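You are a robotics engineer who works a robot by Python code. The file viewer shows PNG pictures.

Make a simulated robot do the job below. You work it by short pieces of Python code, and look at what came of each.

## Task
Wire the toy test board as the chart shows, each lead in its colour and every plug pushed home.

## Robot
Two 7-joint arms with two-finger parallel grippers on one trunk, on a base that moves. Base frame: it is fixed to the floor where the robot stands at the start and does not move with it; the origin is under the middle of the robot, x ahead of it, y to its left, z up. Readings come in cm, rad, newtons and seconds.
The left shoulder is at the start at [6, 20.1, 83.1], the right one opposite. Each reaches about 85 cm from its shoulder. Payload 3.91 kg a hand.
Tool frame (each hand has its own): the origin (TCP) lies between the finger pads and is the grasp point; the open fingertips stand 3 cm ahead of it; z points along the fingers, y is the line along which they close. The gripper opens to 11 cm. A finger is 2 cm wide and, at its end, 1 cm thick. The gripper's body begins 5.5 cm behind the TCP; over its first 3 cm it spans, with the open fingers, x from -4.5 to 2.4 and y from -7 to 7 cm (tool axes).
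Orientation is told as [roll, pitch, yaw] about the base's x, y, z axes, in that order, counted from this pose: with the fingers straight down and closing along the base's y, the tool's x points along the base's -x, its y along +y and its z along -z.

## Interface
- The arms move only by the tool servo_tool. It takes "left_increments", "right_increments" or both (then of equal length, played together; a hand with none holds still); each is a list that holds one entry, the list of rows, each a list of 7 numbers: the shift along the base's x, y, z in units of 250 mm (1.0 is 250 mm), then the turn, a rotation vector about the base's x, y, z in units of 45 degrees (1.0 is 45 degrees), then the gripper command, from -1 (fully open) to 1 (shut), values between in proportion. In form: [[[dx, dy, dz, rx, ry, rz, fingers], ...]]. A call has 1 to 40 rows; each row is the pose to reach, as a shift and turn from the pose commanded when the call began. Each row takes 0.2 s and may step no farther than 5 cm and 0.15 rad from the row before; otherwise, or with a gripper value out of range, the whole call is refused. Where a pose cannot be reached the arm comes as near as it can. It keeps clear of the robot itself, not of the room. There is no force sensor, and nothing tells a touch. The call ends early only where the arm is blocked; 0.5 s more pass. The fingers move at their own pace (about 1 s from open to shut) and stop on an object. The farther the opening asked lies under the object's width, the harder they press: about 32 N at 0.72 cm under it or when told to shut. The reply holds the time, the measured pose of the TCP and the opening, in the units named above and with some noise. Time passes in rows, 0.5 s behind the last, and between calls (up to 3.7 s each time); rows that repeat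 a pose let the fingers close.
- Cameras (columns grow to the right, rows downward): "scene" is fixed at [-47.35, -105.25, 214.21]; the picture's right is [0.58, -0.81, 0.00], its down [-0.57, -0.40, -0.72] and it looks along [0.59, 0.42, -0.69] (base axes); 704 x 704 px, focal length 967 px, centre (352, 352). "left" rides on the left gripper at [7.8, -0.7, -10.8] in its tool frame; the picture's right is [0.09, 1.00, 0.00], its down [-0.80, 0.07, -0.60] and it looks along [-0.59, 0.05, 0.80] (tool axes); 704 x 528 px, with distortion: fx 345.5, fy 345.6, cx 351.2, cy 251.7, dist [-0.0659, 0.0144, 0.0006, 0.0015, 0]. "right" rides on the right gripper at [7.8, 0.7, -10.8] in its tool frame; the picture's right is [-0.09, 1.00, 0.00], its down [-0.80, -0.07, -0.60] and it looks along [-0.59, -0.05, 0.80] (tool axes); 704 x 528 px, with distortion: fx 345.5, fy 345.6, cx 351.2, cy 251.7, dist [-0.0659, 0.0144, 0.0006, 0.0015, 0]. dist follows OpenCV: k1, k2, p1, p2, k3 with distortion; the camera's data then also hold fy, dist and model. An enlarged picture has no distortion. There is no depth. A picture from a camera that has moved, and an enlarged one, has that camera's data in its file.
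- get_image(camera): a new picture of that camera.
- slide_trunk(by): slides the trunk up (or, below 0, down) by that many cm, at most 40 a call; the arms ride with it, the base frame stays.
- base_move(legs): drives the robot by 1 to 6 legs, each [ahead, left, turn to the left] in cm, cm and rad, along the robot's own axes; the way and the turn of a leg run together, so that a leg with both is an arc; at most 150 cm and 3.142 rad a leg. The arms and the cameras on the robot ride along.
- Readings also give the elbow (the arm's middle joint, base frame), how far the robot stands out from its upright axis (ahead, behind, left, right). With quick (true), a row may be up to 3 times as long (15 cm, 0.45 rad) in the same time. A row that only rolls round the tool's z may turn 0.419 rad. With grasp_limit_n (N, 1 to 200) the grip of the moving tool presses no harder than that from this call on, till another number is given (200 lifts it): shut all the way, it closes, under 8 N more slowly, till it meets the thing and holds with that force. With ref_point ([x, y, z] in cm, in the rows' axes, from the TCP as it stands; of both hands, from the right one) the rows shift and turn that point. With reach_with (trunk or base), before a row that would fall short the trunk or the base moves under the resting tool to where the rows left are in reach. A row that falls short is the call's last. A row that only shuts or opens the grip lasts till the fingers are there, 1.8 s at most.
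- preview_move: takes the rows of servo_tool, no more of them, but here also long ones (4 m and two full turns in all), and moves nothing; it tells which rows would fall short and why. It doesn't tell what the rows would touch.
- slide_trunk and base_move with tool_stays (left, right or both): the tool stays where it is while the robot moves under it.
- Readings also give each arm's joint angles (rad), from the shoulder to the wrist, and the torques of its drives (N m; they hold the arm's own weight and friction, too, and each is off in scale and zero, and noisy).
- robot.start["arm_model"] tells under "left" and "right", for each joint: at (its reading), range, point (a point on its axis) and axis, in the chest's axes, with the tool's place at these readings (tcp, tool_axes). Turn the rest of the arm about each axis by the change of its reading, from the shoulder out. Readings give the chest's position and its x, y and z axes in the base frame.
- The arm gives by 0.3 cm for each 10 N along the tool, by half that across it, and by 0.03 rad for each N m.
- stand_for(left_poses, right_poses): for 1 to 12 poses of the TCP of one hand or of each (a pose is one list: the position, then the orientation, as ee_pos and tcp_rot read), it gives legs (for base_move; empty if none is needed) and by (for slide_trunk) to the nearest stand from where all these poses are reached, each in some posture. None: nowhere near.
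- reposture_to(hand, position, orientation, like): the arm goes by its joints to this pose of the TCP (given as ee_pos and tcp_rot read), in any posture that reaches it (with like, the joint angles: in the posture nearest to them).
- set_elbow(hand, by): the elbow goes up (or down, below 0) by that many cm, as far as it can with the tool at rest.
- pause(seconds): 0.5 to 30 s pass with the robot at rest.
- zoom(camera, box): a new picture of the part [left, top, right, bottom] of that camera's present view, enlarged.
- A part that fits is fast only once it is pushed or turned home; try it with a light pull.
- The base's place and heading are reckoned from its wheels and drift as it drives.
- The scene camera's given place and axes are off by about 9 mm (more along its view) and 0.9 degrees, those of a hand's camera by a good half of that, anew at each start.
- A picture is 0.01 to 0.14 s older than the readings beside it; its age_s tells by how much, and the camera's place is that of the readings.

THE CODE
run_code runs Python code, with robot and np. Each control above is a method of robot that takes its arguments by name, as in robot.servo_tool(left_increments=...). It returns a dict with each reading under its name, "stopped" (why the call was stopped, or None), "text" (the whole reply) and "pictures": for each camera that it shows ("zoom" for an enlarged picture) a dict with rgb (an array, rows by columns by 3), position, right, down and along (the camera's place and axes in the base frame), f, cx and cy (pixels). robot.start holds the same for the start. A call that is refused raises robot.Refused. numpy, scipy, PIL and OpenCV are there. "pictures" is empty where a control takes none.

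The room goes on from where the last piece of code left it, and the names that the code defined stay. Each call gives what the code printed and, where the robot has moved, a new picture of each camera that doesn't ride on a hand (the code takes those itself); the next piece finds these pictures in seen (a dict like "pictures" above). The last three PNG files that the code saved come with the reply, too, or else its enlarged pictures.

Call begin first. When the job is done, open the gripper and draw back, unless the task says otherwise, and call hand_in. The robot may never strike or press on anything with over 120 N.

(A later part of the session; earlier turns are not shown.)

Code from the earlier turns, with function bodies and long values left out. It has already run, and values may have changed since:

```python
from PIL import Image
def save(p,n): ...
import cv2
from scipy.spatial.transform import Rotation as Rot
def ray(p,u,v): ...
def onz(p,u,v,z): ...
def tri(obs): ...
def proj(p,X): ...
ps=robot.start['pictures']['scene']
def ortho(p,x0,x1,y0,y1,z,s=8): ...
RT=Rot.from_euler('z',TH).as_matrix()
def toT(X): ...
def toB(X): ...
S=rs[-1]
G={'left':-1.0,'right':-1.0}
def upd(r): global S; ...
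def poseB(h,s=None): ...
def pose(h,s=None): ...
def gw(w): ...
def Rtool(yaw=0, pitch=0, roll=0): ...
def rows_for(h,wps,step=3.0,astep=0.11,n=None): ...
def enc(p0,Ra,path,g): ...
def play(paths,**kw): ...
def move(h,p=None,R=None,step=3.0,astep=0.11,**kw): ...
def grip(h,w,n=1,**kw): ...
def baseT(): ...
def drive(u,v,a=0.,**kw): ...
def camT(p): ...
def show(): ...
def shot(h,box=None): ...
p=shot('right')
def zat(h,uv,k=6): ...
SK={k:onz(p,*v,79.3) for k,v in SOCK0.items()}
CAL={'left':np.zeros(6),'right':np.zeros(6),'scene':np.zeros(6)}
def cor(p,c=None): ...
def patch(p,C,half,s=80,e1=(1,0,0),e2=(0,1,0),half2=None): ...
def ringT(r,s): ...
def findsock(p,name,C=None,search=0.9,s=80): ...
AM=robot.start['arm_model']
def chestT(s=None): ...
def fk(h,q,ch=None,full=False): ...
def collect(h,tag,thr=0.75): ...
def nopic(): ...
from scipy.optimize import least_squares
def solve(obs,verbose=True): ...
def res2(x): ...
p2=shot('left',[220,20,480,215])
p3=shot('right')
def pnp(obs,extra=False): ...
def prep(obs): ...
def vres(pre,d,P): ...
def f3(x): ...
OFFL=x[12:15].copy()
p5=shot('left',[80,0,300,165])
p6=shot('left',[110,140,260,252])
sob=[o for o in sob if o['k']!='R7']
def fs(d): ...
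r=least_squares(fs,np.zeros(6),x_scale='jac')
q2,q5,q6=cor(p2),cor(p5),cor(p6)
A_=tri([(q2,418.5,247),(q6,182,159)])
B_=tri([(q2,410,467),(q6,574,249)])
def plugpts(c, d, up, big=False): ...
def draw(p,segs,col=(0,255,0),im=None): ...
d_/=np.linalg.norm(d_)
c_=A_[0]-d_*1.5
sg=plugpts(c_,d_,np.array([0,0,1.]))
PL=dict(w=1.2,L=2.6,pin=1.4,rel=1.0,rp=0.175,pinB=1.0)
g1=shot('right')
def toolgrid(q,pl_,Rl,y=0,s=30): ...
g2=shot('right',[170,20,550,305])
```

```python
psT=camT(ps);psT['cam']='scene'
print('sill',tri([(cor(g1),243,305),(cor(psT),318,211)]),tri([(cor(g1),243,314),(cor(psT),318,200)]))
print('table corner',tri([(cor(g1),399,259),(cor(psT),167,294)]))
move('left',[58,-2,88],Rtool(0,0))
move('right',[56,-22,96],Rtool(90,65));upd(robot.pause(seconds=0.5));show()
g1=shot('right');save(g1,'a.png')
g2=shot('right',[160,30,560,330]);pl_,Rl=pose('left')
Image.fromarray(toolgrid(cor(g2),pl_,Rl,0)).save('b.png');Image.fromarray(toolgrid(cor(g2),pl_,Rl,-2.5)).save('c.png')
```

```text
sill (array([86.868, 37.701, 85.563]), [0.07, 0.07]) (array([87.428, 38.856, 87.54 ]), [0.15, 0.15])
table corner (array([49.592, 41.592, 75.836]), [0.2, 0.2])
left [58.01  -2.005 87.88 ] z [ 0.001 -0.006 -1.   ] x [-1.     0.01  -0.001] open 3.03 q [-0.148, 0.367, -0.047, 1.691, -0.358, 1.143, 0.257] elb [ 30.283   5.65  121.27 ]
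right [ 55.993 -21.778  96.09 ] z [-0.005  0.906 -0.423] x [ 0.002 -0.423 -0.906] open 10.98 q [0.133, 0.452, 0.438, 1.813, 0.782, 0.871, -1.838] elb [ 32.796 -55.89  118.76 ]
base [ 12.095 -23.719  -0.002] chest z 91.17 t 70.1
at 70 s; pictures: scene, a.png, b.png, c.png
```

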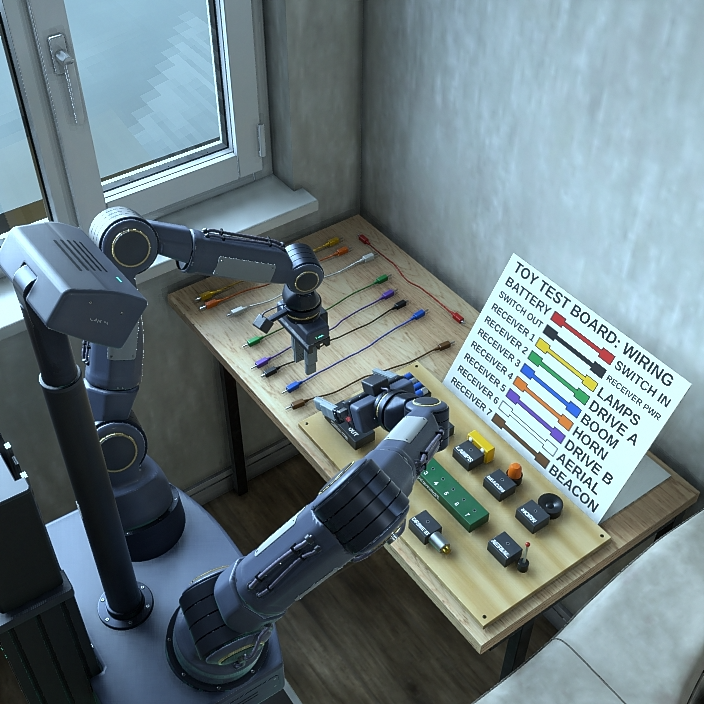

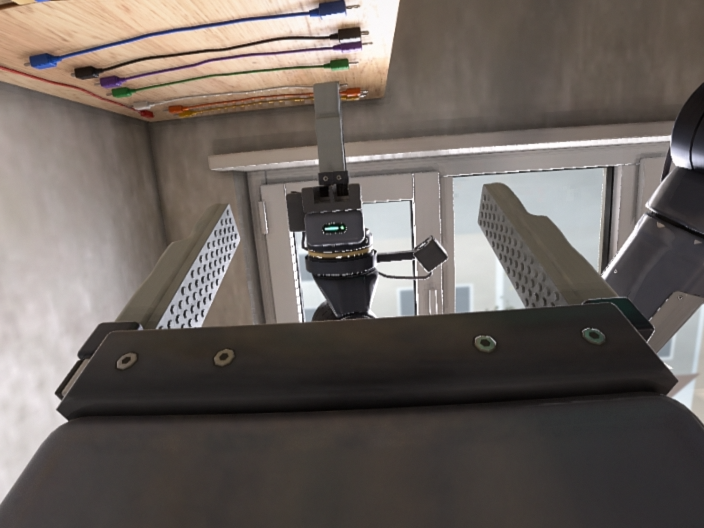

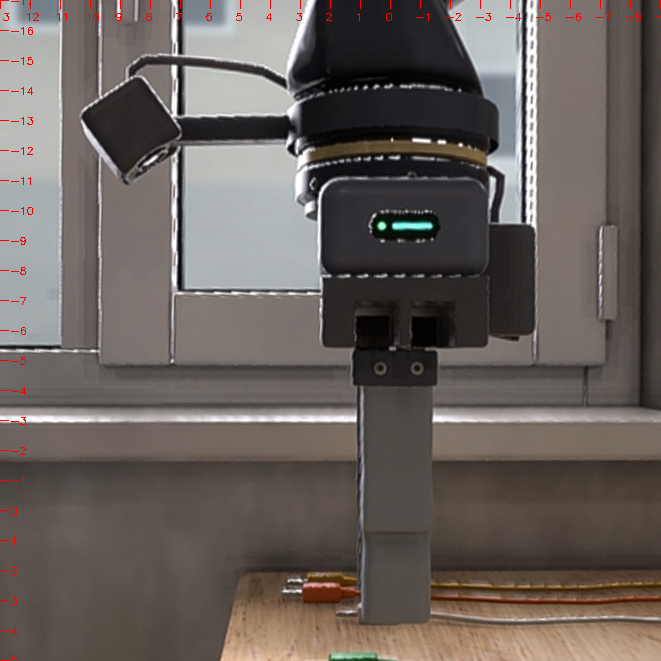

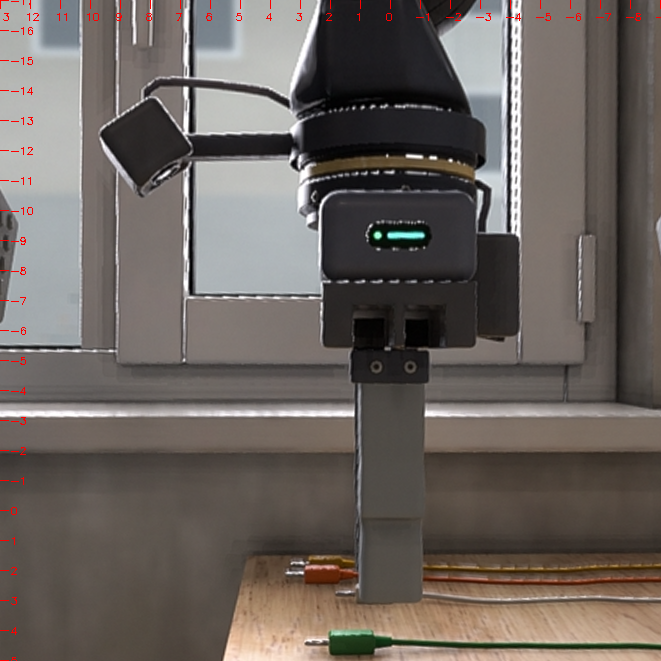

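```python
def rod(a,t):
    K=np.array([[0,-a[2],a[1]],[a[2],0,-a[0]],[-a[1],a[0],0]]);return np.eye(3)+np.sin(t)*K+(1-np.cos(t))*K@K
AMn={h:dict(a=[np.array(a)/np.linalg.norm(a) for a in AM[h]['axis']],c=[np.array(c) for c in AM[h]['point']],at=np.array(AM[h]['at']),tcp=np.array(AM[h]['tcp']),Rt=np.array(AM[h]['tool_axes']).T,rg=np.array(AM[h]['range'])) for h in G}
def fk(h,q,ch=None,full=False):
    m=AMn[h];R=np.eye(3);t=np.zeros(3);pts=[];axs=[]
    for i in range(7):
        a=m['a'][i];c=m['c'][i];pts.append(R@c+t);axs.append(R@a)
        Ri=rod(a,q[i]-m['at'][i]);t=R@(c-Ri@c)+t;R=R@Ri
    p=R@m['tcp']+t;Rr=R@m['Rt'];cp,cR=ch or chestT()
    if full: return cR@p+cp,cR@Rr,np.array(pts)@cR.T+cp,np.array(axs)@cR.T
    return cR@p+cp,cR@Rr
def ik(h,p,R,q0,ch=None,it=80):
    q=np.array(q0,float);rg=AMn[h]['rg'];ch=ch or chestT()
    for i in range(it):
        pp,RR,pts,ax=fk(h,q,ch,True)
        e=np.r_[(p-pp)/30,Rot.from_matrix(R@RR.T).as_rotvec()]
        if np.linalg.norm(e)<1e-3: break
        J=np.vstack([np.cross(ax,pp-pts).T/30,ax.T])
        dq=J.T@np.linalg.solve(J@J.T+0.002*np.eye(6),e);dq*=min(1,0.3/np.abs(dq).max())
        q=np.clip(q+dq,rg[:,0]+0.03,rg[:,1]-0.03)
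    return q,round(float(np.linalg.norm(e)),3),pts[3]
def chat(u,v,z,a=0): return np.array([u+0.4,v,z]),Rot.from_euler('z',a).as_matrix()
ql=S['left_joint angles'];qr=[-0.124, 0.11, 0.18, 1.607, -0.353, 1.536, 0.333]
for bu in(12,16,20):
  for bz in(91,100,108):
    R_=Rtool(0,-50);P_=np.array([56,0,77.])-R_[:,2]*2.2
    print(bu,bz,ik('left',P_,R_,ql,chat(bu,-22,bz)))
for bu in (12,18):
 for bz in (91,102):
  print('--',bu,bz)
  for h,k,yw in[('left','R7',-45),('left','R7',-80),('left','PWR',-45),('right','BEACON',45),('right','HORN',80),('right','DRIVEB',45),('right','OUT',30)]:
    R_=Rtool(yw,38);P_=SK[k]+[0,0,1.5]-R_[:,2]*2.2
    print(h,k,yw,ik(h,P_,R_,ql if h=='left' else qr,chat(bu,-28,bz)))
nopic()
```

```text
12 91 (array([-0.019,  1.02 , -0.093,  1.117, -0.206,  1.887,  0.126]), 0.0, array([ 47.046,   3.728, 107.885]))
12 100 (array([ 0.032,  1.19 , -0.105,  1.08 , -0.219,  1.744,  0.111]), 0.0, array([ 49.626,   3.423, 111.531]))
12 108 (array([ 0.082,  1.372, -0.112,  0.969, -0.234,  1.664,  0.096]), 0.0, array([ 51.297,   2.993, 113.42 ]))
16 91 (array([-0.025,  0.917, -0.094,  1.331, -0.205,  1.778,  0.15 ]), 0.0, array([ 49.081,   4.579, 110.602]))
16 100 (array([ 0.028,  1.098, -0.108,  1.297, -0.221,  1.621,  0.136]), 0.0, array([ 52.347,   4.221, 114.236]))
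16 108 (array([ 0.078,  1.284, -0.117,  1.197, -0.237,  1.526,  0.123]), 0.0, array([ 54.589,   3.824, 116.192]))
20 91 (array([-0.03 ,  0.828, -0.095,  1.521, -0.207,  1.68 ,  0.172]), 0.001, array([ 51.122,   5.314, 112.806]))
20 100 (array([ 0.024,  1.022, -0.113,  1.486, -0.226,  1.509,  0.157]), 0.0, array([ 55.091,   4.867, 116.385]))
20 108 (array([ 0.077,  1.215, -0.122,  1.392, -0.245,  1.401,  0.146]), 0.0, array([ 57.858,   4.49 , 118.291]))
-- 12 91
left R7 -45 (array([-0.55 ,  0.863,  0.097,  1.561, -0.676,  0.328,  0.33 ]), 0.0, array([ 40.138, -12.913, 116.308]))
left R7 -80 (array([-0.165,  0.997,  0.526,  1.354, -0.339,  0.651, -0.746]), 0.0, array([ 46.249,  -5.911, 109.913]))
left PWR -45 (array([-0.012,  0.565,  0.267,  1.874, -0.374,  0.261, -0.323]), 0.0, array([ 36.346,   1.754, 117.939]))
right BEACON 45 (array([ 0.259,  0.698,  0.393,  1.537, -0.223,  0.498, -0.704]), 0.0, array([ 39.234, -62.217, 113.503]))
right HORN 80 (array([ 0.396,  0.875,  0.388,  1.05 ,  0.024,  1.192, -1.573]), 0.0, array([ 42.182, -64.944, 108.011]))
right DRIVEB 45 (array([ 0.311,  0.316,  0.372,  2.158,  0.077,  0.233, -0.92 ]), 0.0, array([ 28.24 , -62.151, 120.13 ]))
right OUT 30 (array([-0.733,  0.729, -0.039,  1.838, -1.216,  0.335,  1.208]), 0.001, array([ 34.968, -42.611, 119.907]))
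-- 12 102
left R7 -45 (array([-0.637,  1.084, -0.129,  1.586, -0.741,  0.027,  0.472]), 0.0, array([ 42.267, -19.111, 123.008]))
left R7 -80 (array([-0.082,  1.205,  0.531,  1.378, -0.513,  0.471, -0.73 ]), 0.0, array([ 49.725,  -6.102, 114.307]))
left PWR -45 (array([-0.04 ,  0.813,  0.103,  1.901, -0.599, -0.04 , -0.17 ]), 0.001, array([ 42.784,  -0.791, 124.22 ]))
right BEACON 45 (array([ 0.352,  0.921,  0.413,  1.561, -0.415,  0.29 , -0.658]), 0.0, array([ 43.509, -63.855, 118.112]))
right HORN 80 (array([ 0.488,  1.06 ,  0.444,  1.079, -0.073,  1.023, -1.642]), 0.001, array([ 44.303, -66.77 , 112.875]))
right DRIVEB 45 (array([ 0.337,  0.644,  0.264,  2.188, -0.465, -0.112, -0.553]), 0.001, array([ 37.379, -63.699, 125.167]))
right OUT 30 (array([-1.239,  1.227, -0.796,  1.864, -0.989, -0.327,  1.428]), 0.0, array([ 28.613, -23.758, 123.06 ]))
-- 18 91
left R7 -45 (array([-0.713,  0.774, -0.018,  1.76 , -0.779,  0.233,  0.564]), 0.0, array([ 42.109, -14.046, 119.067]))
left R7 -80 (array([-0.192,  0.883,  0.506,  1.595, -0.348,  0.507, -0.646]), 0.0, array([ 49.885,  -5.162, 112.933]))
left PWR -45 (array([-0.082,  0.442,  0.213,  2.087, -0.418,  0.161, -0.218]), 0.0, array([ 38.641,   1.544, 120.154]))
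right BEACON 45 (array([ 0.283,  0.555,  0.382,  1.783, -0.157,  0.384, -0.735]), 0.0, array([ 41.336, -62.648, 116.345]))
right HORN 80 (array([ 0.438,  0.697,  0.333,  1.36 ,  0.123,  1.064, -1.657]), 0.0, array([ 43.888, -65.655, 112.264]))
right DRIVEB 45 (array([ 0.263,  0.164,  0.301,  2.354,  0.433,  0.193, -1.251]), 0.0, array([ 29.551, -60.897, 121.882]))
right OUT 30 (array([-0.834,  0.66 , -0.024,  2.003, -1.414,  0.375,  1.516]), 0.0, array([ 38.152, -42.86 , 121.405]))
-- 18 102
left R7 -45 (array([-0.906,  1.065, -0.363,  1.785, -0.742, -0.151,  0.685]), 0.0, array([ 42.485, -24.066, 125.434]))
left R7 -80 (array([-0.131,  1.106,  0.466,  1.62 , -0.561,  0.3  , -0.582]), 0.0, array([ 54.22 ,  -6.336, 117.645]))
left PWR -45 (array([-0.238,  0.746, -0.112,  2.116, -0.633, -0.233, -0.041]), 0.0, array([ 46.529,  -4.399, 127.242]))
right BEACON 45 (array([ 0.367,  0.807,  0.373,  1.808, -0.419,  0.142, -0.626]), 0.0, array([ 47.035, -64.375, 121.023]))
right HORN 80 (array([ 0.553,  0.91 ,  0.409,  1.385,  0.004,  0.874, -1.714]), 0.0, array([ 46.959, -68.406, 116.758]))
right DRIVEB 45 (array([ 0.296,  0.574,  0.173,  2.39 , -0.464, -0.266, -0.562]), 0.0, array([ 41.801, -62.874, 126.893]))
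right OUT 30 (array([-0.708,  0.956,  0.031,  2.03 , -2.223,  0.471,  2.288]), 0.0, array([ 45.215, -37.935, 126.538]))
at 70 s; pictures: none.png
```

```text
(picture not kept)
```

```python
T0=np.zeros(3);OFF={'left':OFFL.copy(),'right':np.zeros(3)}
RTs=RT.copy()
def pose(h,s=None):
    p,R=poseB(h,s);return toT(p)+T0+OFF[h],RT.T@R
def chestT(s=None):
    s=s or S
    return toT(s['chest position'])+T0,RT.T@np.array(s['chest axes']).T
def baseT():
    x,y,a=S['robot x, y, heading'];t=toT([x,y,0])+T0;return np.array([t[0],t[1],a-np.arctan2(RT[1,0],RT[0,0])])
def shot(h,box=None):
    r=robot.zoom(camera=h,box=[float(b) for b in box]) if box is not None else robot.get_image(camera=h)
    p=dict(r['pictures']['zoom' if box is not None else h]);p['cam']=h
    Rm=RTs if h=='scene' else RT
    for k in('position','right','down','along'): p[k]=np.asarray(p[k])@Rm
    if h!='scene': p['position']=p['position']+T0+OFF[h];p['tool']=pose(h)
    return p
CAMW={}
def look(h,X,k=6):
    # zoom on world point X
    if h=='scene': q=cor(psT)
    else: q=nomcam(h)
    return zat(h,proj(q,np.array(X,float)),k)
MOUNT={}
for h in G:
    s_=shot(h);q=cor(s_);p_,R_=s_['tool']
    MOUNT[h]=dict(t=R_.T@(q['position']-p_),M=R_.T@np.stack([q['right'],q['down'],q['along']],1),K={k:s_[k] for k in('f','fy','cx','cy','dist')})
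def nomcam(h,pr=None):
    p_,R_=pr or pose(h);m=MOUNT[h];M=R_@m['M']
    return dict(position=p_+R_@m['t'],right=M[:,0],down=M[:,1],along=M[:,2],**m['K'])
print(MOUNT)
USED=set()
def relocate(h,apply=True,search=1.2,boxes=([20,0,360,255],[344,0,684,255],[182,80,522,335])):
    global RT,T0
    ob=[]
    for box in boxes:
        im=shot(h,box)
        for k in SK:
            if k in USED: continue
            r=findsock(im,k,search=search)
            if r and r[2]>0.72: ob.append((cor(im),k,r[1]))
    c0=np.mean([SK[k] for _,k,_ in ob],0)
    def f(x):
        Rz=rod([0,0,1],x[3]);return np.r_[np.concatenate([(proj(q,Rz@(SK[k]-c0)+c0+x[:3])-uv)*25/q['f'] for q,k,uv in ob]),x[2]*0.05,x[3]*2]
    r=least_squares(f,np.zeros(4),loss='soft_l1',f_scale=0.03,x_scale='jac');x=r.x
    print('reloc',h,len(ob),x,round(f(x).std(),3))
    if apply:
        Rz=rod([0,0,1],x[3]);T0=Rz.T@(T0-c0-x[:3])+c0;RT=RT@Rz
    return x
for uv in[(20,410),(645,440),(85,322),(600,350)]:
    o,d=ray(nomcam('left',(np.zeros(3),np.eye(3))),*uv);print('housing',o+d*(2.4-o[0])/d[0])
move('right',[56,-32,98],Rtool(45,30));move('right',[60,-40,96],Rtool(20,10))
grip('left',11);move('left',[58,0,92],Rtool(0,0))
drive(15,-26);upd(robot.pause(seconds=0.5));show()
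relocate('right');relocate('right',False)
move('left',[60,6,92],Rtool(0,0));upd(robot.pause(seconds=0.5))
t1=shot('left',[130,0,570,330])
def topmap(p,C,hu,hv,s=30,grid=2):
    im,_=patch(cor(p),np.array(C,float),hu,s,half2=hv);im=np.ascontiguousarray(im);H,W=im.shape[:2]
    for u in range(int(np.ceil((C[0]-hu)/grid))*grid,int(C[0]+hu)+1,grid):
        r=int(round((C[0]+hu-u)*s));cv2.line(im,(0,r),(10,r),(255,0,0),1);cv2.putText(im,str(u),(12,r+4),0,0.35,(255,0,0),1)
    for v in range(int(np.ceil((C[1]-hv)/grid))*grid,int(C[1]+hv)+1,grid):
        c=int(round((C[1]+hv-v)*s));cv2.line(im,(c,0),(c,10),(255,0,0),1);cv2.putText(im,str(v),(c-6,22),0,0.35,(255,0,0),1)
    return im
Image.fromarray(topmap(t1,[58,5,76.5],7,15,30)).save('a.png')
```

```text
{'left': {'t': array([  8.056,  -0.533, -10.376]), 'M': array([[ 0.088, -0.805, -0.587],
       [ 0.996,  0.072,  0.05 ],
       [ 0.002, -0.59 ,  0.808]]), 'K': {'f': 345.5, 'fy': 345.6, 'cx': 351.2, 'cy': 251.7, 'dist': array([-0.066,  0.014,  0.001,  0.002,  0.   ])}}, 'right': {'t': array([  7.97 ,   0.442, -10.557]), 'M': array([[-0.082, -0.806, -0.586],
       [ 0.997, -0.067, -0.048],
       [-0.001, -0.588,  0.809]]), 'K': {'f': 345.5, 'fy': 345.6, 'cx': 351.2, 'cy': 251.7, 'dist': array([-0.066,  0.014,  0.001,  0.002,  0.   ])}}}
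housing [ 2.4   -5.481 -7.637]
housing [ 2.4    5.199 -7.636]
housing [ 2.4   -5.557 -5.72 ]
housing [ 2.4    5.527 -5.638]
left [60.858 -2.395 92.023] z [ 0.001  0.    -1.   ] x [-1.    -0.001 -0.001] open 10.98 q [-0.147, 0.309, -0.049, 1.614, -0.351, 1.271, 0.216] elb [ 31.339   3.795 121.99 ]
right [ 62.94  -42.168  95.88 ] z [ 0.169  0.059 -0.984] x [-0.923 -0.34  -0.179] open 10.98 q [-0.284, 0.3, -0.005, 1.585, -0.347, 1.189, 0.017] elb [ 30.522 -54.729 122.36 ]
base [ 15.446 -26.218   0.003] chest z 91.12 t 78.0
reloc right 27 [ 0.033 -0.177  0.094  0.001] 0.006
reloc right 27 [-0.  0.  0. -0.] 0.006
at 80 s; pictures: scene, a.png
```

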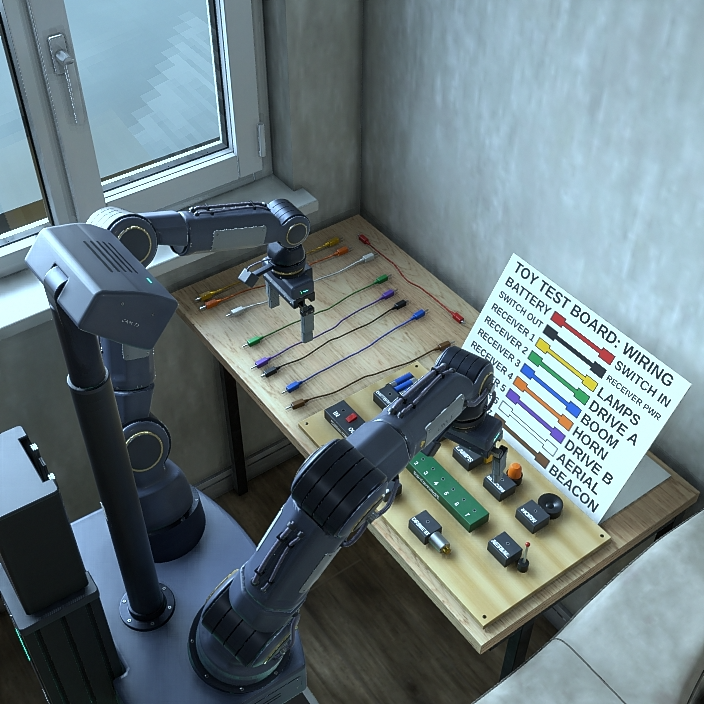

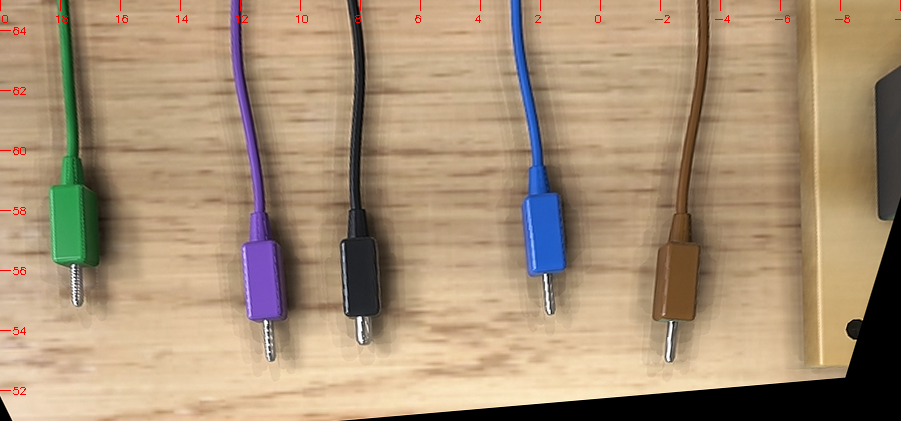

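```python
ZT=75.9;TILT=34.
def trunk(z,**kw): return upd(robot.slide_trunk(by=float(z-S['chest position'][2]),**kw))
def pickpose(tip,rear,big=False,dyaw=0,clear=0.2,s0=1.6):
    tip=np.r_[tip[:2],0.];rear=np.r_[rear[:2],0.];e=(rear-tip)/np.linalg.norm(rear-tip)
    R=Rtool(np.degrees(np.arctan2(e[1],e[0]))+dyaw,-(90-TILT))
    C=tip+e*((PL['pinB'] if big else PL['pin'])+s0);C[2]=ZT+clear
    return C-R@np.array([-1,0,3.]),R
def fine(h,p,R,tol=0.03,n=3,**kw):
    for i in range(n):
        p0,Ra=pose(h)
        if np.linalg.norm(p-p0)<tol and Rot.from_matrix(R@Ra.T).magnitude()<0.006: break
        move(h,p,R,step=1.5,**kw)
    return pose(h)[0]-p
move('right',[55,-45,98],Rtool(20,10))
trunk(98);grip('left',3.0)
Pg,Rg=pickpose([52.97,-2.33],[57.9,-2.77],dyaw=3)
move('left',Pg+[0,2,10],Rg);move('left',Pg+[0,0,4],Rg);print(fine('left',Pg+[0,0,4],Rg));show()
t2=look('left',[55.5,-2.5,76.5],3.5);save(t2,'a.png')
Image.fromarray(topmap(t2,[56,-2.5,76.5],4,4,50,1)).save('b.png')
```

```text
[-0.054 -0.065  0.032]
left [57.831 -2.733 82.639] z [-0.832  0.026 -0.555] x [-0.554  0.018  0.832] open 3.05 q [-0.003, 1.052, -0.122, 1.201, -0.215, 1.873, 0.093] elb [ 50.463  -0.332 113.61 ]
right [ 55.007 -45.037 104.866] z [ 0.163  0.059 -0.985] x [-0.926 -0.337 -0.173] open 10.98 q [-0.295, 0.044, -0.005, 1.784, -0.34, 1.251, 0.007] elb [ 22.571 -57.308 129.82 ]
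base [ 15.416 -25.993   0.002] chest z 97.95 t 88.1
at 88 s; pictures: scene, a.png, b.png
```

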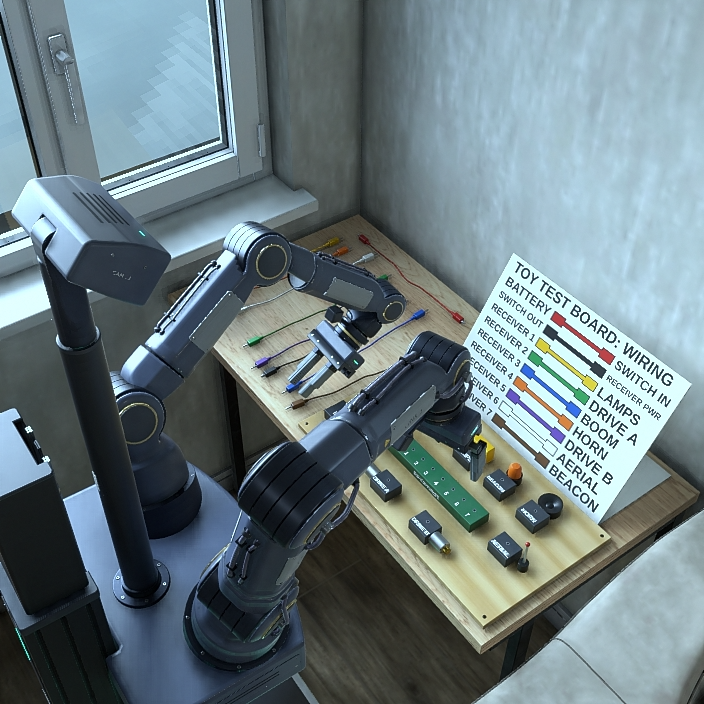

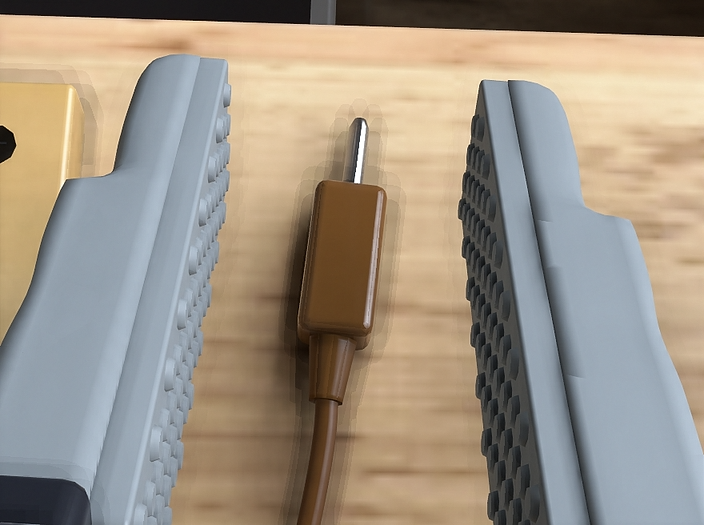

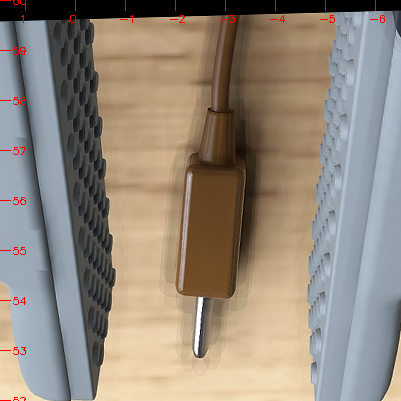

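```python
def totool(p,X): p_,R_=p['tool'];return R_.T@(X-p_)
print(proj(cor(t2),[t2['tool'][0]+t2['tool'][1]@np.array([1,s*1.525,3]) for s in(-1,1)]))
Pg,Rg=pickpose([52.87,-2.48],[57.8,-2.9],dyaw=3)
move('left',Pg+[0,0,1],Rg,step=1.0);print(fine('left',Pg+[0,0,0.5],Rg));move('left',Pg,Rg,step=0.3);print(pose('left')[0]-Pg,S['left_joint torques'])
print(grip('left',0),pose('left')[0]-Pg)
a=look('left',[55.5,-2.5,76.5],4);save(a,'a.png')
move('left',Pg+[0,1,5],Rg,step=1.5);print(S['left_opening'])
b=look('scene',Pg+[0,0,3],5);save(b,'b.png')
```

```text
[[244.783  58.969]
 [490.033  78.156]]
[ 0.087 -0.026 -0.048]
[-0.126  0.249 -0.038] [-6.85, -16.39, 1.75, -3.46, 0.13, 0.91, -0.15]
1.07 [-0.099 -0.07   0.112]
1.07
at 94 s; pictures: scene, a.png, b.png
```

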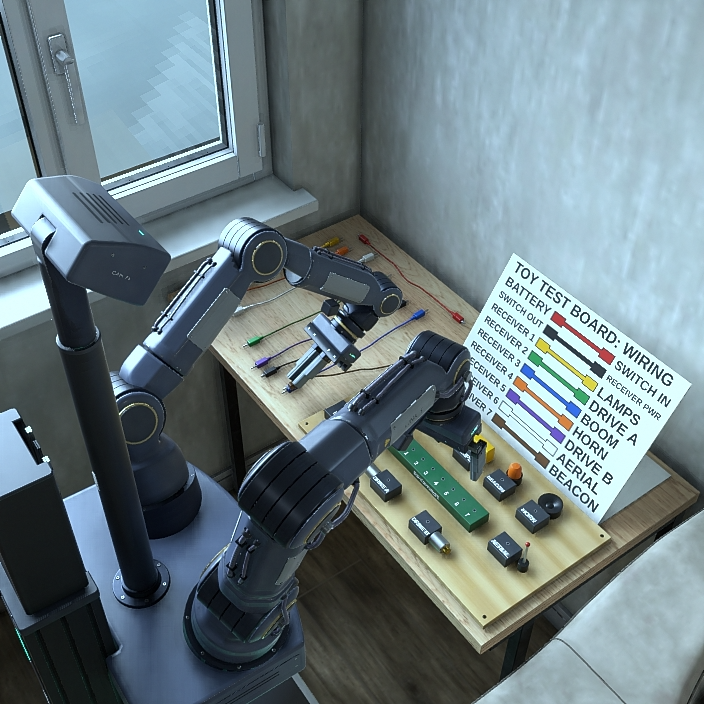

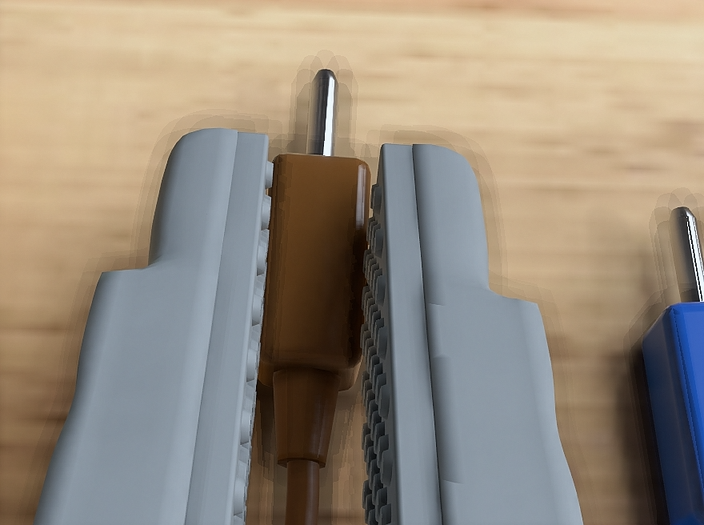

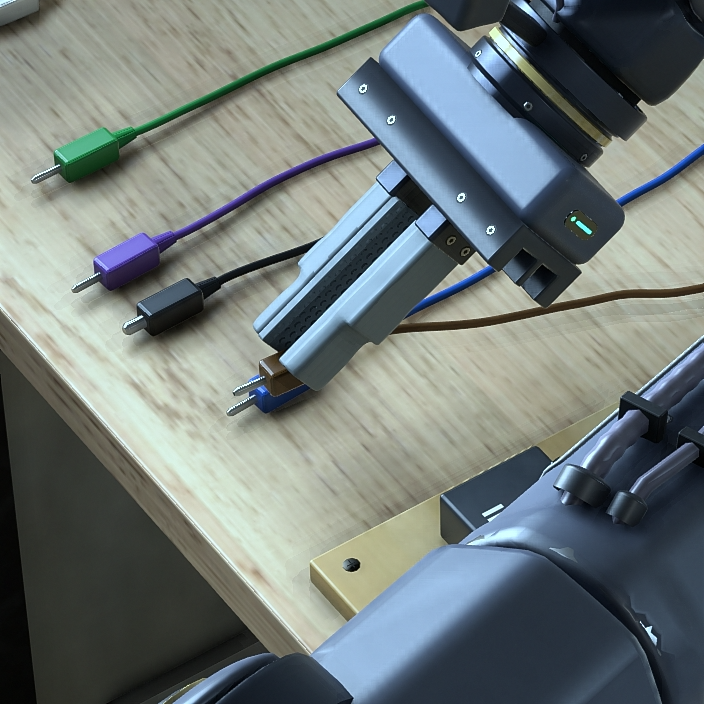

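```python
move('right',[48,-45,100],Rtool(20,10))
move('left',[60,-2,92],Rtool(0,-40),step=2)
move('left',[64,-2,104],Rtool(0,-20),step=2)
a=shot('scene',[230,150,500,420]);save(a,'a.png')
move('left',[62,-2,119],Rtool(0,-10),step=1.5);show()
upd(robot.pause(seconds=2))
b=shot('scene',[200,110,500,410]);save(b,'b.png')
save(shot('left'),'c.png')
```

```text
off target left [ 0.243  0.044 -4.131] 0.04357018606191411 time: 101.4
left_ee_pos: [57.9, -22.86, 115.05]
left_tcp_rot: [-0.003, 0.218, -0.339]
left_opening: 1.07
left_joint angles: [-0.572, 0.557, -0.754, 0.885, 0.005, 2.012, -0.093]
left_joint torques: [-4.82, -9.16, 0.47, -6.09, 0.09, 0.33, -0.15]
left_elbow: [32.38, -16.81, 128.43]
left hand out of reach, approached as far as the arm can: row 9 (row 9: joint 6 at its end (1 is at the shoulder); short
left [ 62.243  -1.956 114.869] z [-0.216 -0.003 -0.976] x [-0.976  0.001  0.216] open 1.07 q [-0.572, 0.557, -0.754, 0.885, 0.005, 2.012, -0.093] elb [ 36.121  -5.127 128.43 ]
right [ 47.957 -45.065 100.036] z [ 0.163  0.059 -0.985] x [-0.926 -0.337 -0.173] open 10.98 q [-0.297, -0.12, 0.005, 2.103, -0.361, 1.112, 0.077] elb [ 16.987 -58.91  129.05 ]
base [ 15.416 -25.993   0.002] chest z 98.0 t 101.4
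at 104 s; pictures: scene, a.png, b.png, c.png
```

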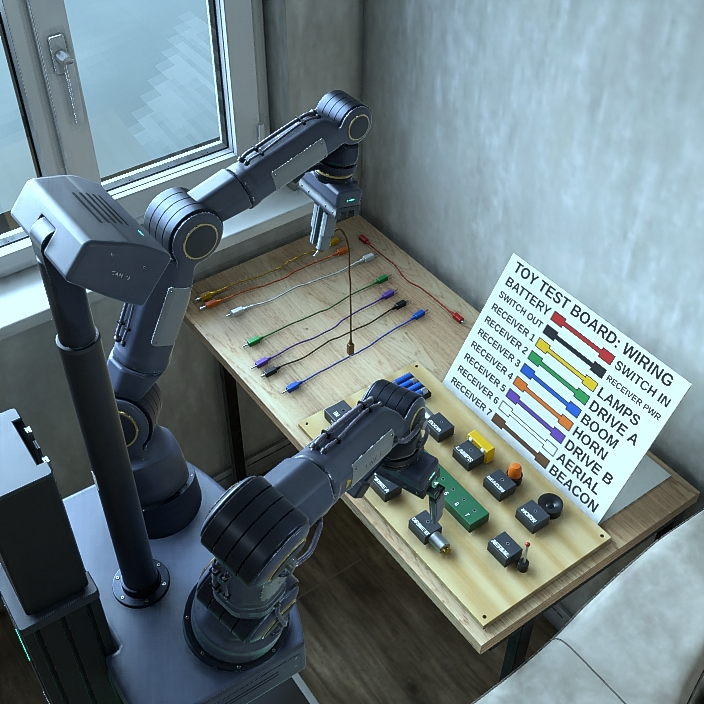

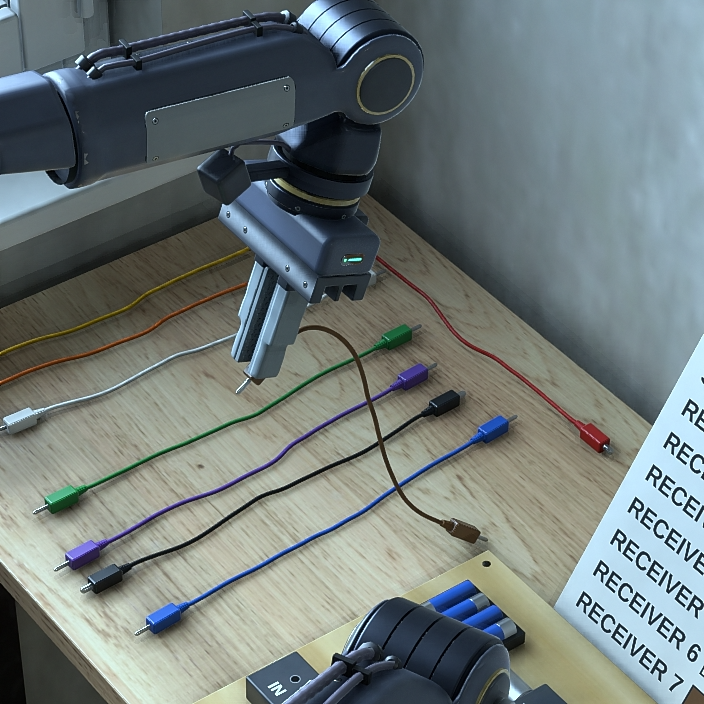

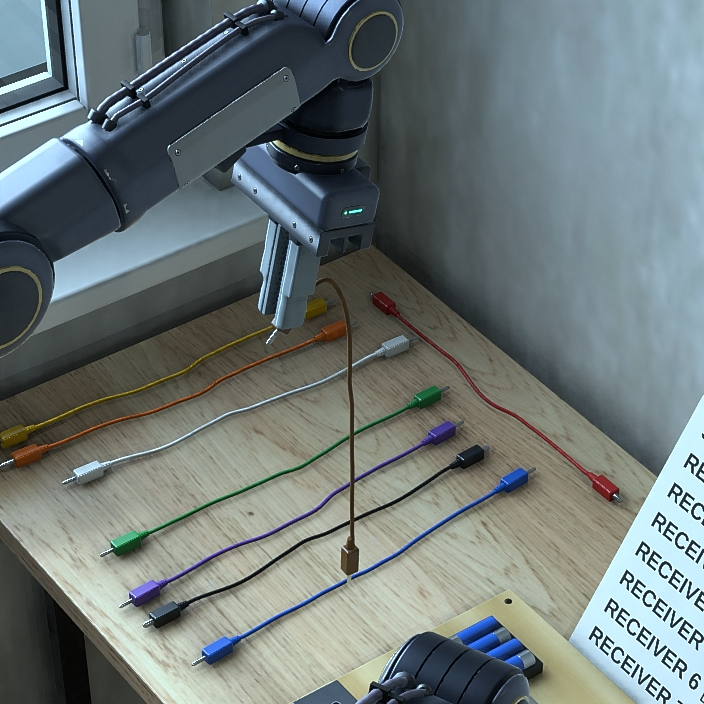

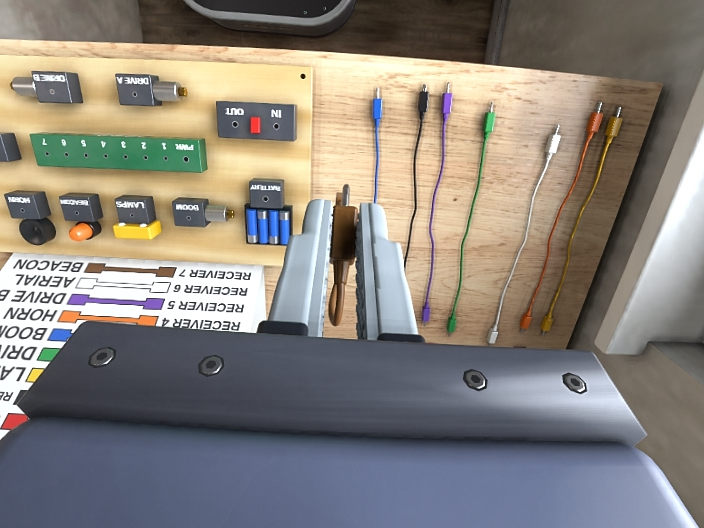

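```python
def vcam(q,X,s,W,H):
    a=X-q['position'];D=np.linalg.norm(a);a=a/D;r=np.cross(a,[0,0,1.]);r/=np.linalg.norm(r);d=np.cross(a,r)
    v=dict(position=q['position'].copy(),right=r,down=d,along=a,f=s*D,cx=W/2,cy=H/2)
    uu,vv=np.meshgrid(np.arange(W),np.arange(H))
    P=q['position']+a*D+((uu.ravel()-W/2)/s)[:,None]*r+((vv.ravel()-H/2)/s)[:,None]*d
    uv=proj(q,P).reshape(H,W,2).astype(np.float32)
    v['rgb']=cv2.remap(q['rgb'],uv[...,0],uv[...,1],cv2.INTER_CUBIC);return v
def view(h,X,s=50,W=300,H=380):
    X=np.array(X,float);q=cor(psT) if h=='scene' else nomcam(h)
    D=np.linalg.norm(X-q['position']);c=(X-q['position'])@q['along']/D
    k=float(np.clip((704 if h=='scene' else 528)/(max(W,H)/s*q['f']/D/c**2*1.15),1.2,6))
    raw=look(h,X,k);v=vcam(cor(raw),X,s,W,H);v['raw']=raw;v['cam']=h;return v
def views(hs,X,s=50,W=300,H=380,segs=None,fn='a.png'):
    global V
    V=[view(h,X,s,W,H) for h in hs];comp(V,segs,fn);return V
def comp(V,segs=None,fn='a.png'):
    ims=[]
    for v in V:
        im=np.ascontiguousarray(v['rgb'].copy())
        if segs: draw(v,segs,im=im)
        cv2.putText(im,v['cam'],(3,12),0,0.4,(255,0,0),1);im[:,-1]=255;ims.append(im)
    Image.fromarray(np.hstack(ims)).save(fn)
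def T3(*pts):
    W=V[0]['rgb'].shape[1]
    return tri([(V[int(u//W)],u%W,v) for u,v in pts])
move('left',[60,-11,117],Rtool(-45,10),step=1.2,astep=0.06)
Xd=np.array([64.5,-15.5,90.])
Rr=Rtool(45,TILT);grip('right',4.5)
move('right',Xd-Rr[:,2]*2.2-8*np.array([.707,.707,0]),Rr);upd(robot.pause(seconds=3));show()
views(['right','left','scene'],Xd,30,300,380)
```

```text
left [ 59.959 -10.994 117.089] z [ 0.126 -0.126 -0.984] x [-0.698  0.694 -0.178] open 1.07 q [-0.82, 0.284, -0.546, 1.208, -0.105, 1.63, -0.513] elb [ 27.72   -0.914 130.66 ]
right [ 58.247 -21.979  91.726] z [ 0.4    0.394 -0.828] x [-0.585 -0.585 -0.561] open 4.47 q [-0.531, 0.482, 0.054, 2.025, -0.627, 0.291, 0.286] elb [ 34.433 -48.954 128.81 ]
base [ 15.416 -25.993   0.002] chest z 98.0 t 114.9
at 115 s; pictures: scene, a.png
```

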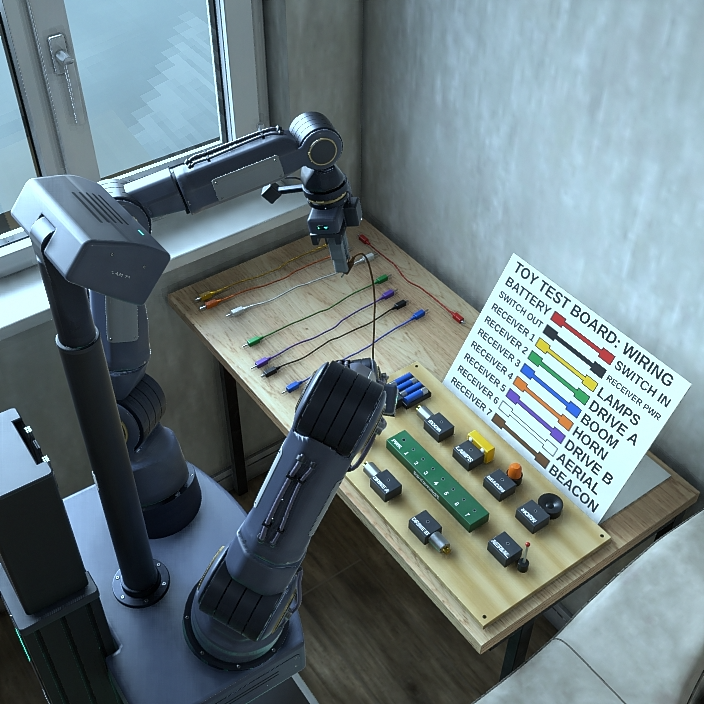

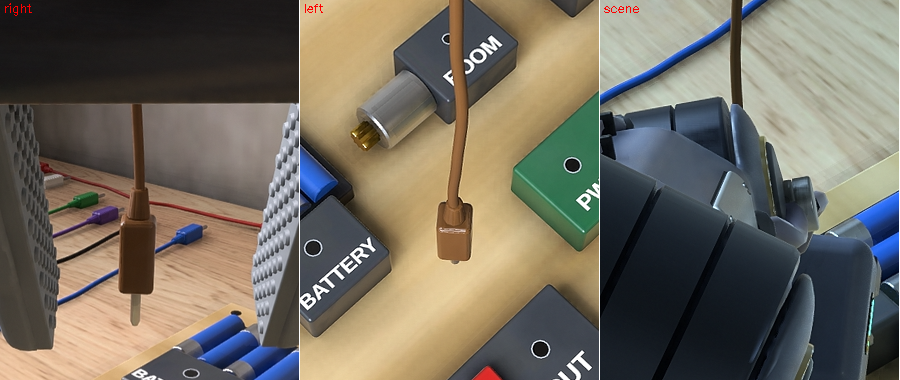

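```python
tip,e1=T3((135,325),(455,264));rear,e2=T3((138,188),(454,202));print(tip,e1,rear,e2,np.linalg.norm(tip-rear),(tip-rear)/np.linalg.norm(tip-rear))
def hangpose(tip,rear,yaw,big=False,deep=0.95,s0=1.55):
    d=np.array([0,0,-1.])
    R=Rtool(yaw,TILT);fw=np.array([np.cos(np.radians(yaw)),np.sin(np.radians(yaw)),0])
    a=(rear-tip)/np.linalg.norm(rear-tip)
    C=tip+a*((PL['pinB'] if big else PL['pin'])+s0)+fw*deep
    return C-R@np.array([-1,0,3.]),R,fw
Ph,Rh,fw=hangpose(tip,rear,45);print(Ph)
move('right',Ph-fw*3,Rh,step=1.5);move('right',Ph,Rh,step=0.8);upd(robot.pause(seconds=1));print(pose('right')[0]-Ph)
views(['right','left'],(tip+rear)/2,50,300,380)
```

```text
[ 63.918 -15.183  85.077] [0.11, 0.11] [ 64.091 -15.294  90.097] [0.04, 0.04] 5.024304325727441 [-0.035  0.022 -0.999]
[ 62.919 -16.349  89.952]
[ 0.058 -0.026 -0.216]
at 118 s; pictures: scene, a.png
```

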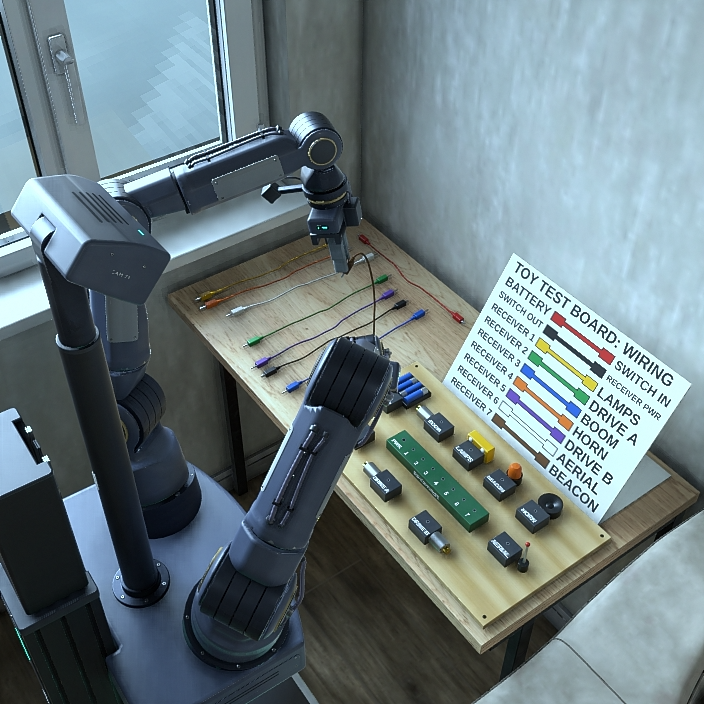

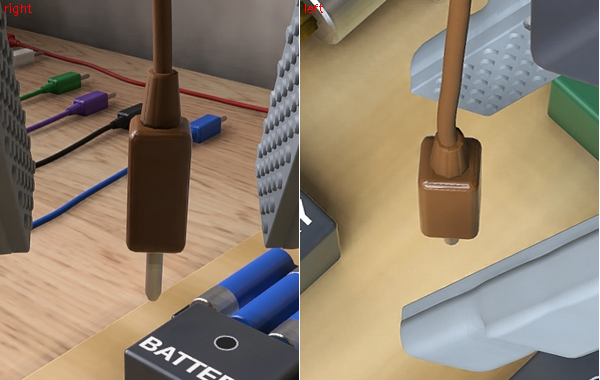

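```python
print(fine('right',Ph,Rh,tol=0.08))
print(grip('right',0),pose('right')[0]-Ph)
views(['right','left'],(tip+rear)/2,50,300,380)
move('left',[60,-9,108],Rtool(-45,20),step=2)
# fine-motion test
def raw(h,d,n=1,hold=0,rv=(0,0,0)):
    d=np.array(d,float);rv=np.array(rv,float)
    rows=[[*map(float,toB(d*min(1,(i+1)/n))/25),*map(float,toB(rv*min(1,(i+1)/n))/(np.pi/4)),G[h]] for i in range(n+hold)]
    return upd(robot.servo_tool(**{h+'_increments':[rows]}))
p0,Ra=pose('right');cmd=np.zeros(3)
for d in([0,0,0],[0,0,0],[.1,0,0],[0,0,0],[.1,0,0],[0,.1,0],[0,0,.1],[-.05,-.05,0],[0,0,-.5],[0,0,-.5],[0,0,0],[0,0,1]):
    raw('right',d);cmd+=d;p_,R_=pose('right');e1=p_-p0-cmd;upd(robot.pause(seconds=0.5));print(d,e1,pose('right')[0]-p0-cmd,Rot.from_matrix(R_@Ra.T).as_rotvec(),S['chest position'][2])
```

```text
[ 0.019  0.024 -0.136]
1.06 [ 0.073  0.022 -0.086]
[0, 0, 0] [ 0.003 -0.009 -0.01 ] [ 0.003 -0.009 -0.01 ] [0. 0. 0.] 97.93
[0, 0, 0] [ 0.003 -0.009 -0.01 ] [ 0.003 -0.009 -0.01 ] [0. 0. 0.] 97.93
[0.1, 0, 0] [-0.158 -0.105  0.11 ] [-0.162 -0.096  0.11 ] [0. 0. 0.] 97.93
[0, 0, 0] [-0.162 -0.096  0.11 ] [-0.162 -0.096  0.11 ] [0. 0. 0.] 97.93
[0.1, 0, 0] [ 0.001 -0.12   0.03 ] [ 0.007 -0.107  0.04 ] [ 0.    -0.    -0.002] 97.93
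[0, 0.1, 0] [ 0.016 -0.141 -0.01 ] [-0.029 -0.104  0.02 ] [0. 0. 0.] 97.93
[0, 0, 0.1] [ 0.049 -0.055  0.   ] [ 0.062 -0.061  0.01 ] [ 0.     0.002 -0.001] 97.93
[-0.05, -0.05, 0] [-0.009 -0.149 -0.01 ] [-0.019 -0.152 -0.01 ] [-0.001 -0.001  0.   ] 97.93
[0, 0, -0.5] [ 0.015 -0.098  0.03 ] [-0.004 -0.105  0.03 ] [-0.001 -0.001  0.   ] 97.93
[0, 0, -0.5] [-0.057 -0.134  0.04 ] [-0.057 -0.134  0.03 ] [-0.001 -0.001 -0.002] 97.93
[0, 0, 0] [-0.054 -0.143  0.04 ] [-0.054 -0.143  0.04 ] [-0.001 -0.001  0.   ] 97.93
[0, 0, 1] [-0.105 -0.119  0.17 ] [-0.098 -0.106  0.16 ] [-0.002  0.001 -0.001] 97.93
at 134 s; pictures: scene, a.png
```

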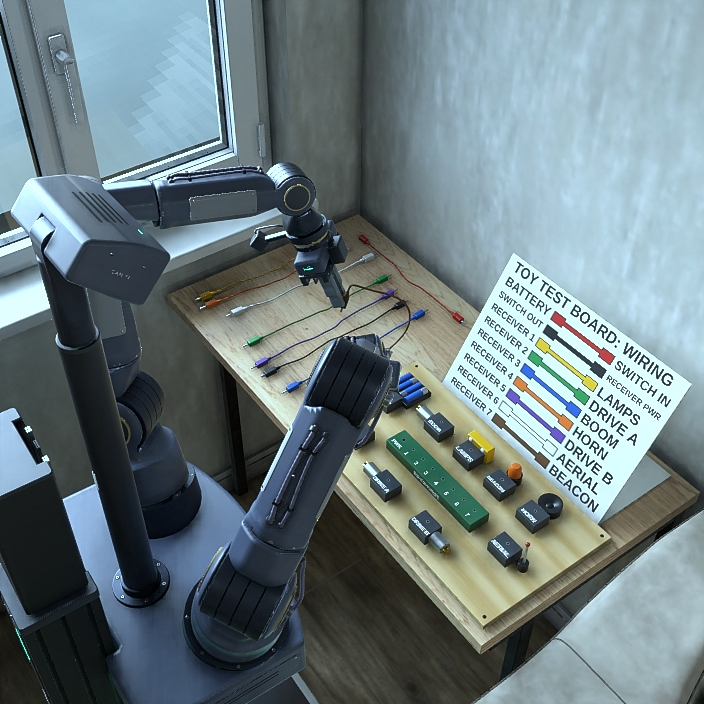

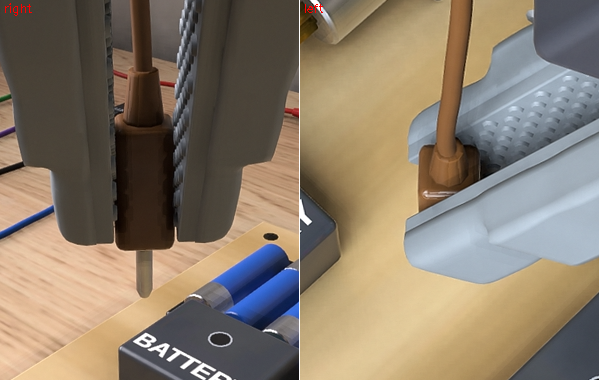

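```python
p0,Ra=pose('right');cmd=np.zeros(3)
for d in([0,0,0],[.1,0,0],[0,.1,0],[0,0,.1],[-.03,0,0],[0,0.01,0],[0,0,-.3],[0,0,-.3],[0,0,-.3],[0,0,1]):
    raw('right',d);cmd+=d;p_,R_=pose('right');im=look('right',SK['BATTERY'],5);r=findsock(im,'BATTERY')
    print(d,p_-p0-cmd,r[0]-SK['BATTERY'],round(r[2],2),S['right_joint angles'])
nopic()
```

```text
[0, 0, 0] [0. 0. 0.] [-0.252  0.     0.   ] 0.91 [-0.572, 0.696, 0.045, 1.789, -0.621, 0.319, 0.3]
[0.1, 0, 0] [ 0.125 -0.037 -0.08 ] [-0.327 -0.118  0.   ] 0.91 [-0.567, 0.698, 0.049, 1.782, -0.62, 0.323, 0.295]
[0, 0.1, 0] [0.018 0.047 0.08 ] [-0.052  0.225  0.   ] 0.9 [-0.569, 0.7, 0.049, 1.78, -0.62, 0.323, 0.297]
[0, 0, 0.1] [-0.037  0.081 -0.01 ] [-0.08   0.192  0.   ] 0.89 [-0.572, 0.7, 0.047, 1.78, -0.62, 0.323, 0.298]
[-0.03, 0, 0] [-0.003  0.072 -0.01 ] [-0.065  0.172  0.   ] 0.9 [-0.571, 0.698, 0.047, 1.78, -0.62, 0.323, 0.298]
[0, 0.01, 0] [ 0.     0.052 -0.01 ] [-0.067  0.162  0.   ] 0.9 [-0.571, 0.698, 0.047, 1.78, -0.62, 0.323, 0.298]
[0, 0, -0.3] [-0.052 -0.04  -0.19 ] [-0.41   0.007  0.   ] 0.9 [-0.576, 0.703, 0.04, 1.784, -0.623, 0.312, 0.302]
[0, 0, -0.3] [-0.074 -0.037 -0.05 ] [-0.068  0.054  0.   ] 0.9 [-0.579, 0.709, 0.035, 1.787, -0.627, 0.305, 0.307]
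[0, 0, -0.3] [-0.042  0.112 -0.12 ] [-0.344  0.108  0.   ] 0.9 [-0.581, 0.712, 0.03, 1.789, -0.628, 0.298, 0.309]
[0, 0, 1] [-0.079  0.035  0.11 ] [-0.139  0.13   0.   ] 0.91 [-0.571, 0.695, 0.052, 1.78, -0.616, 0.332, 0.295]
at 139 s; pictures: scene, none.png
```

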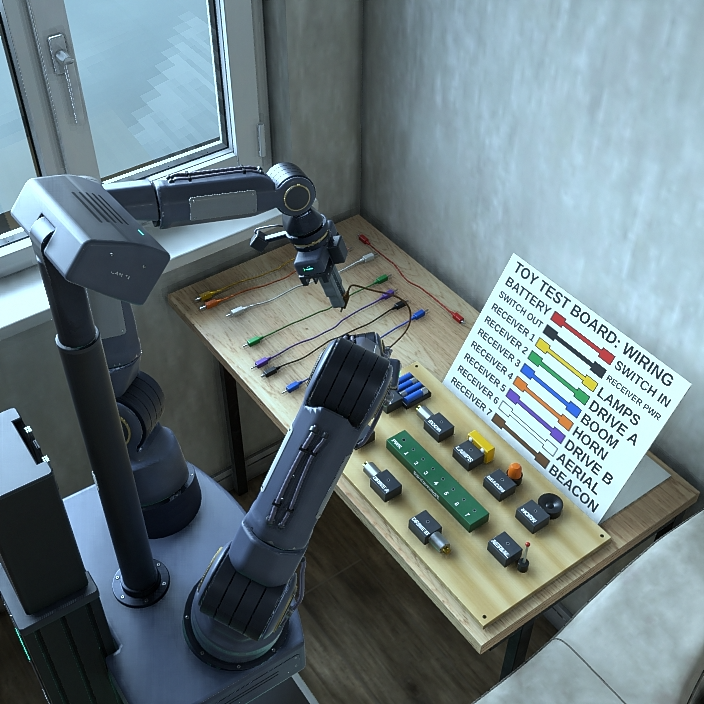

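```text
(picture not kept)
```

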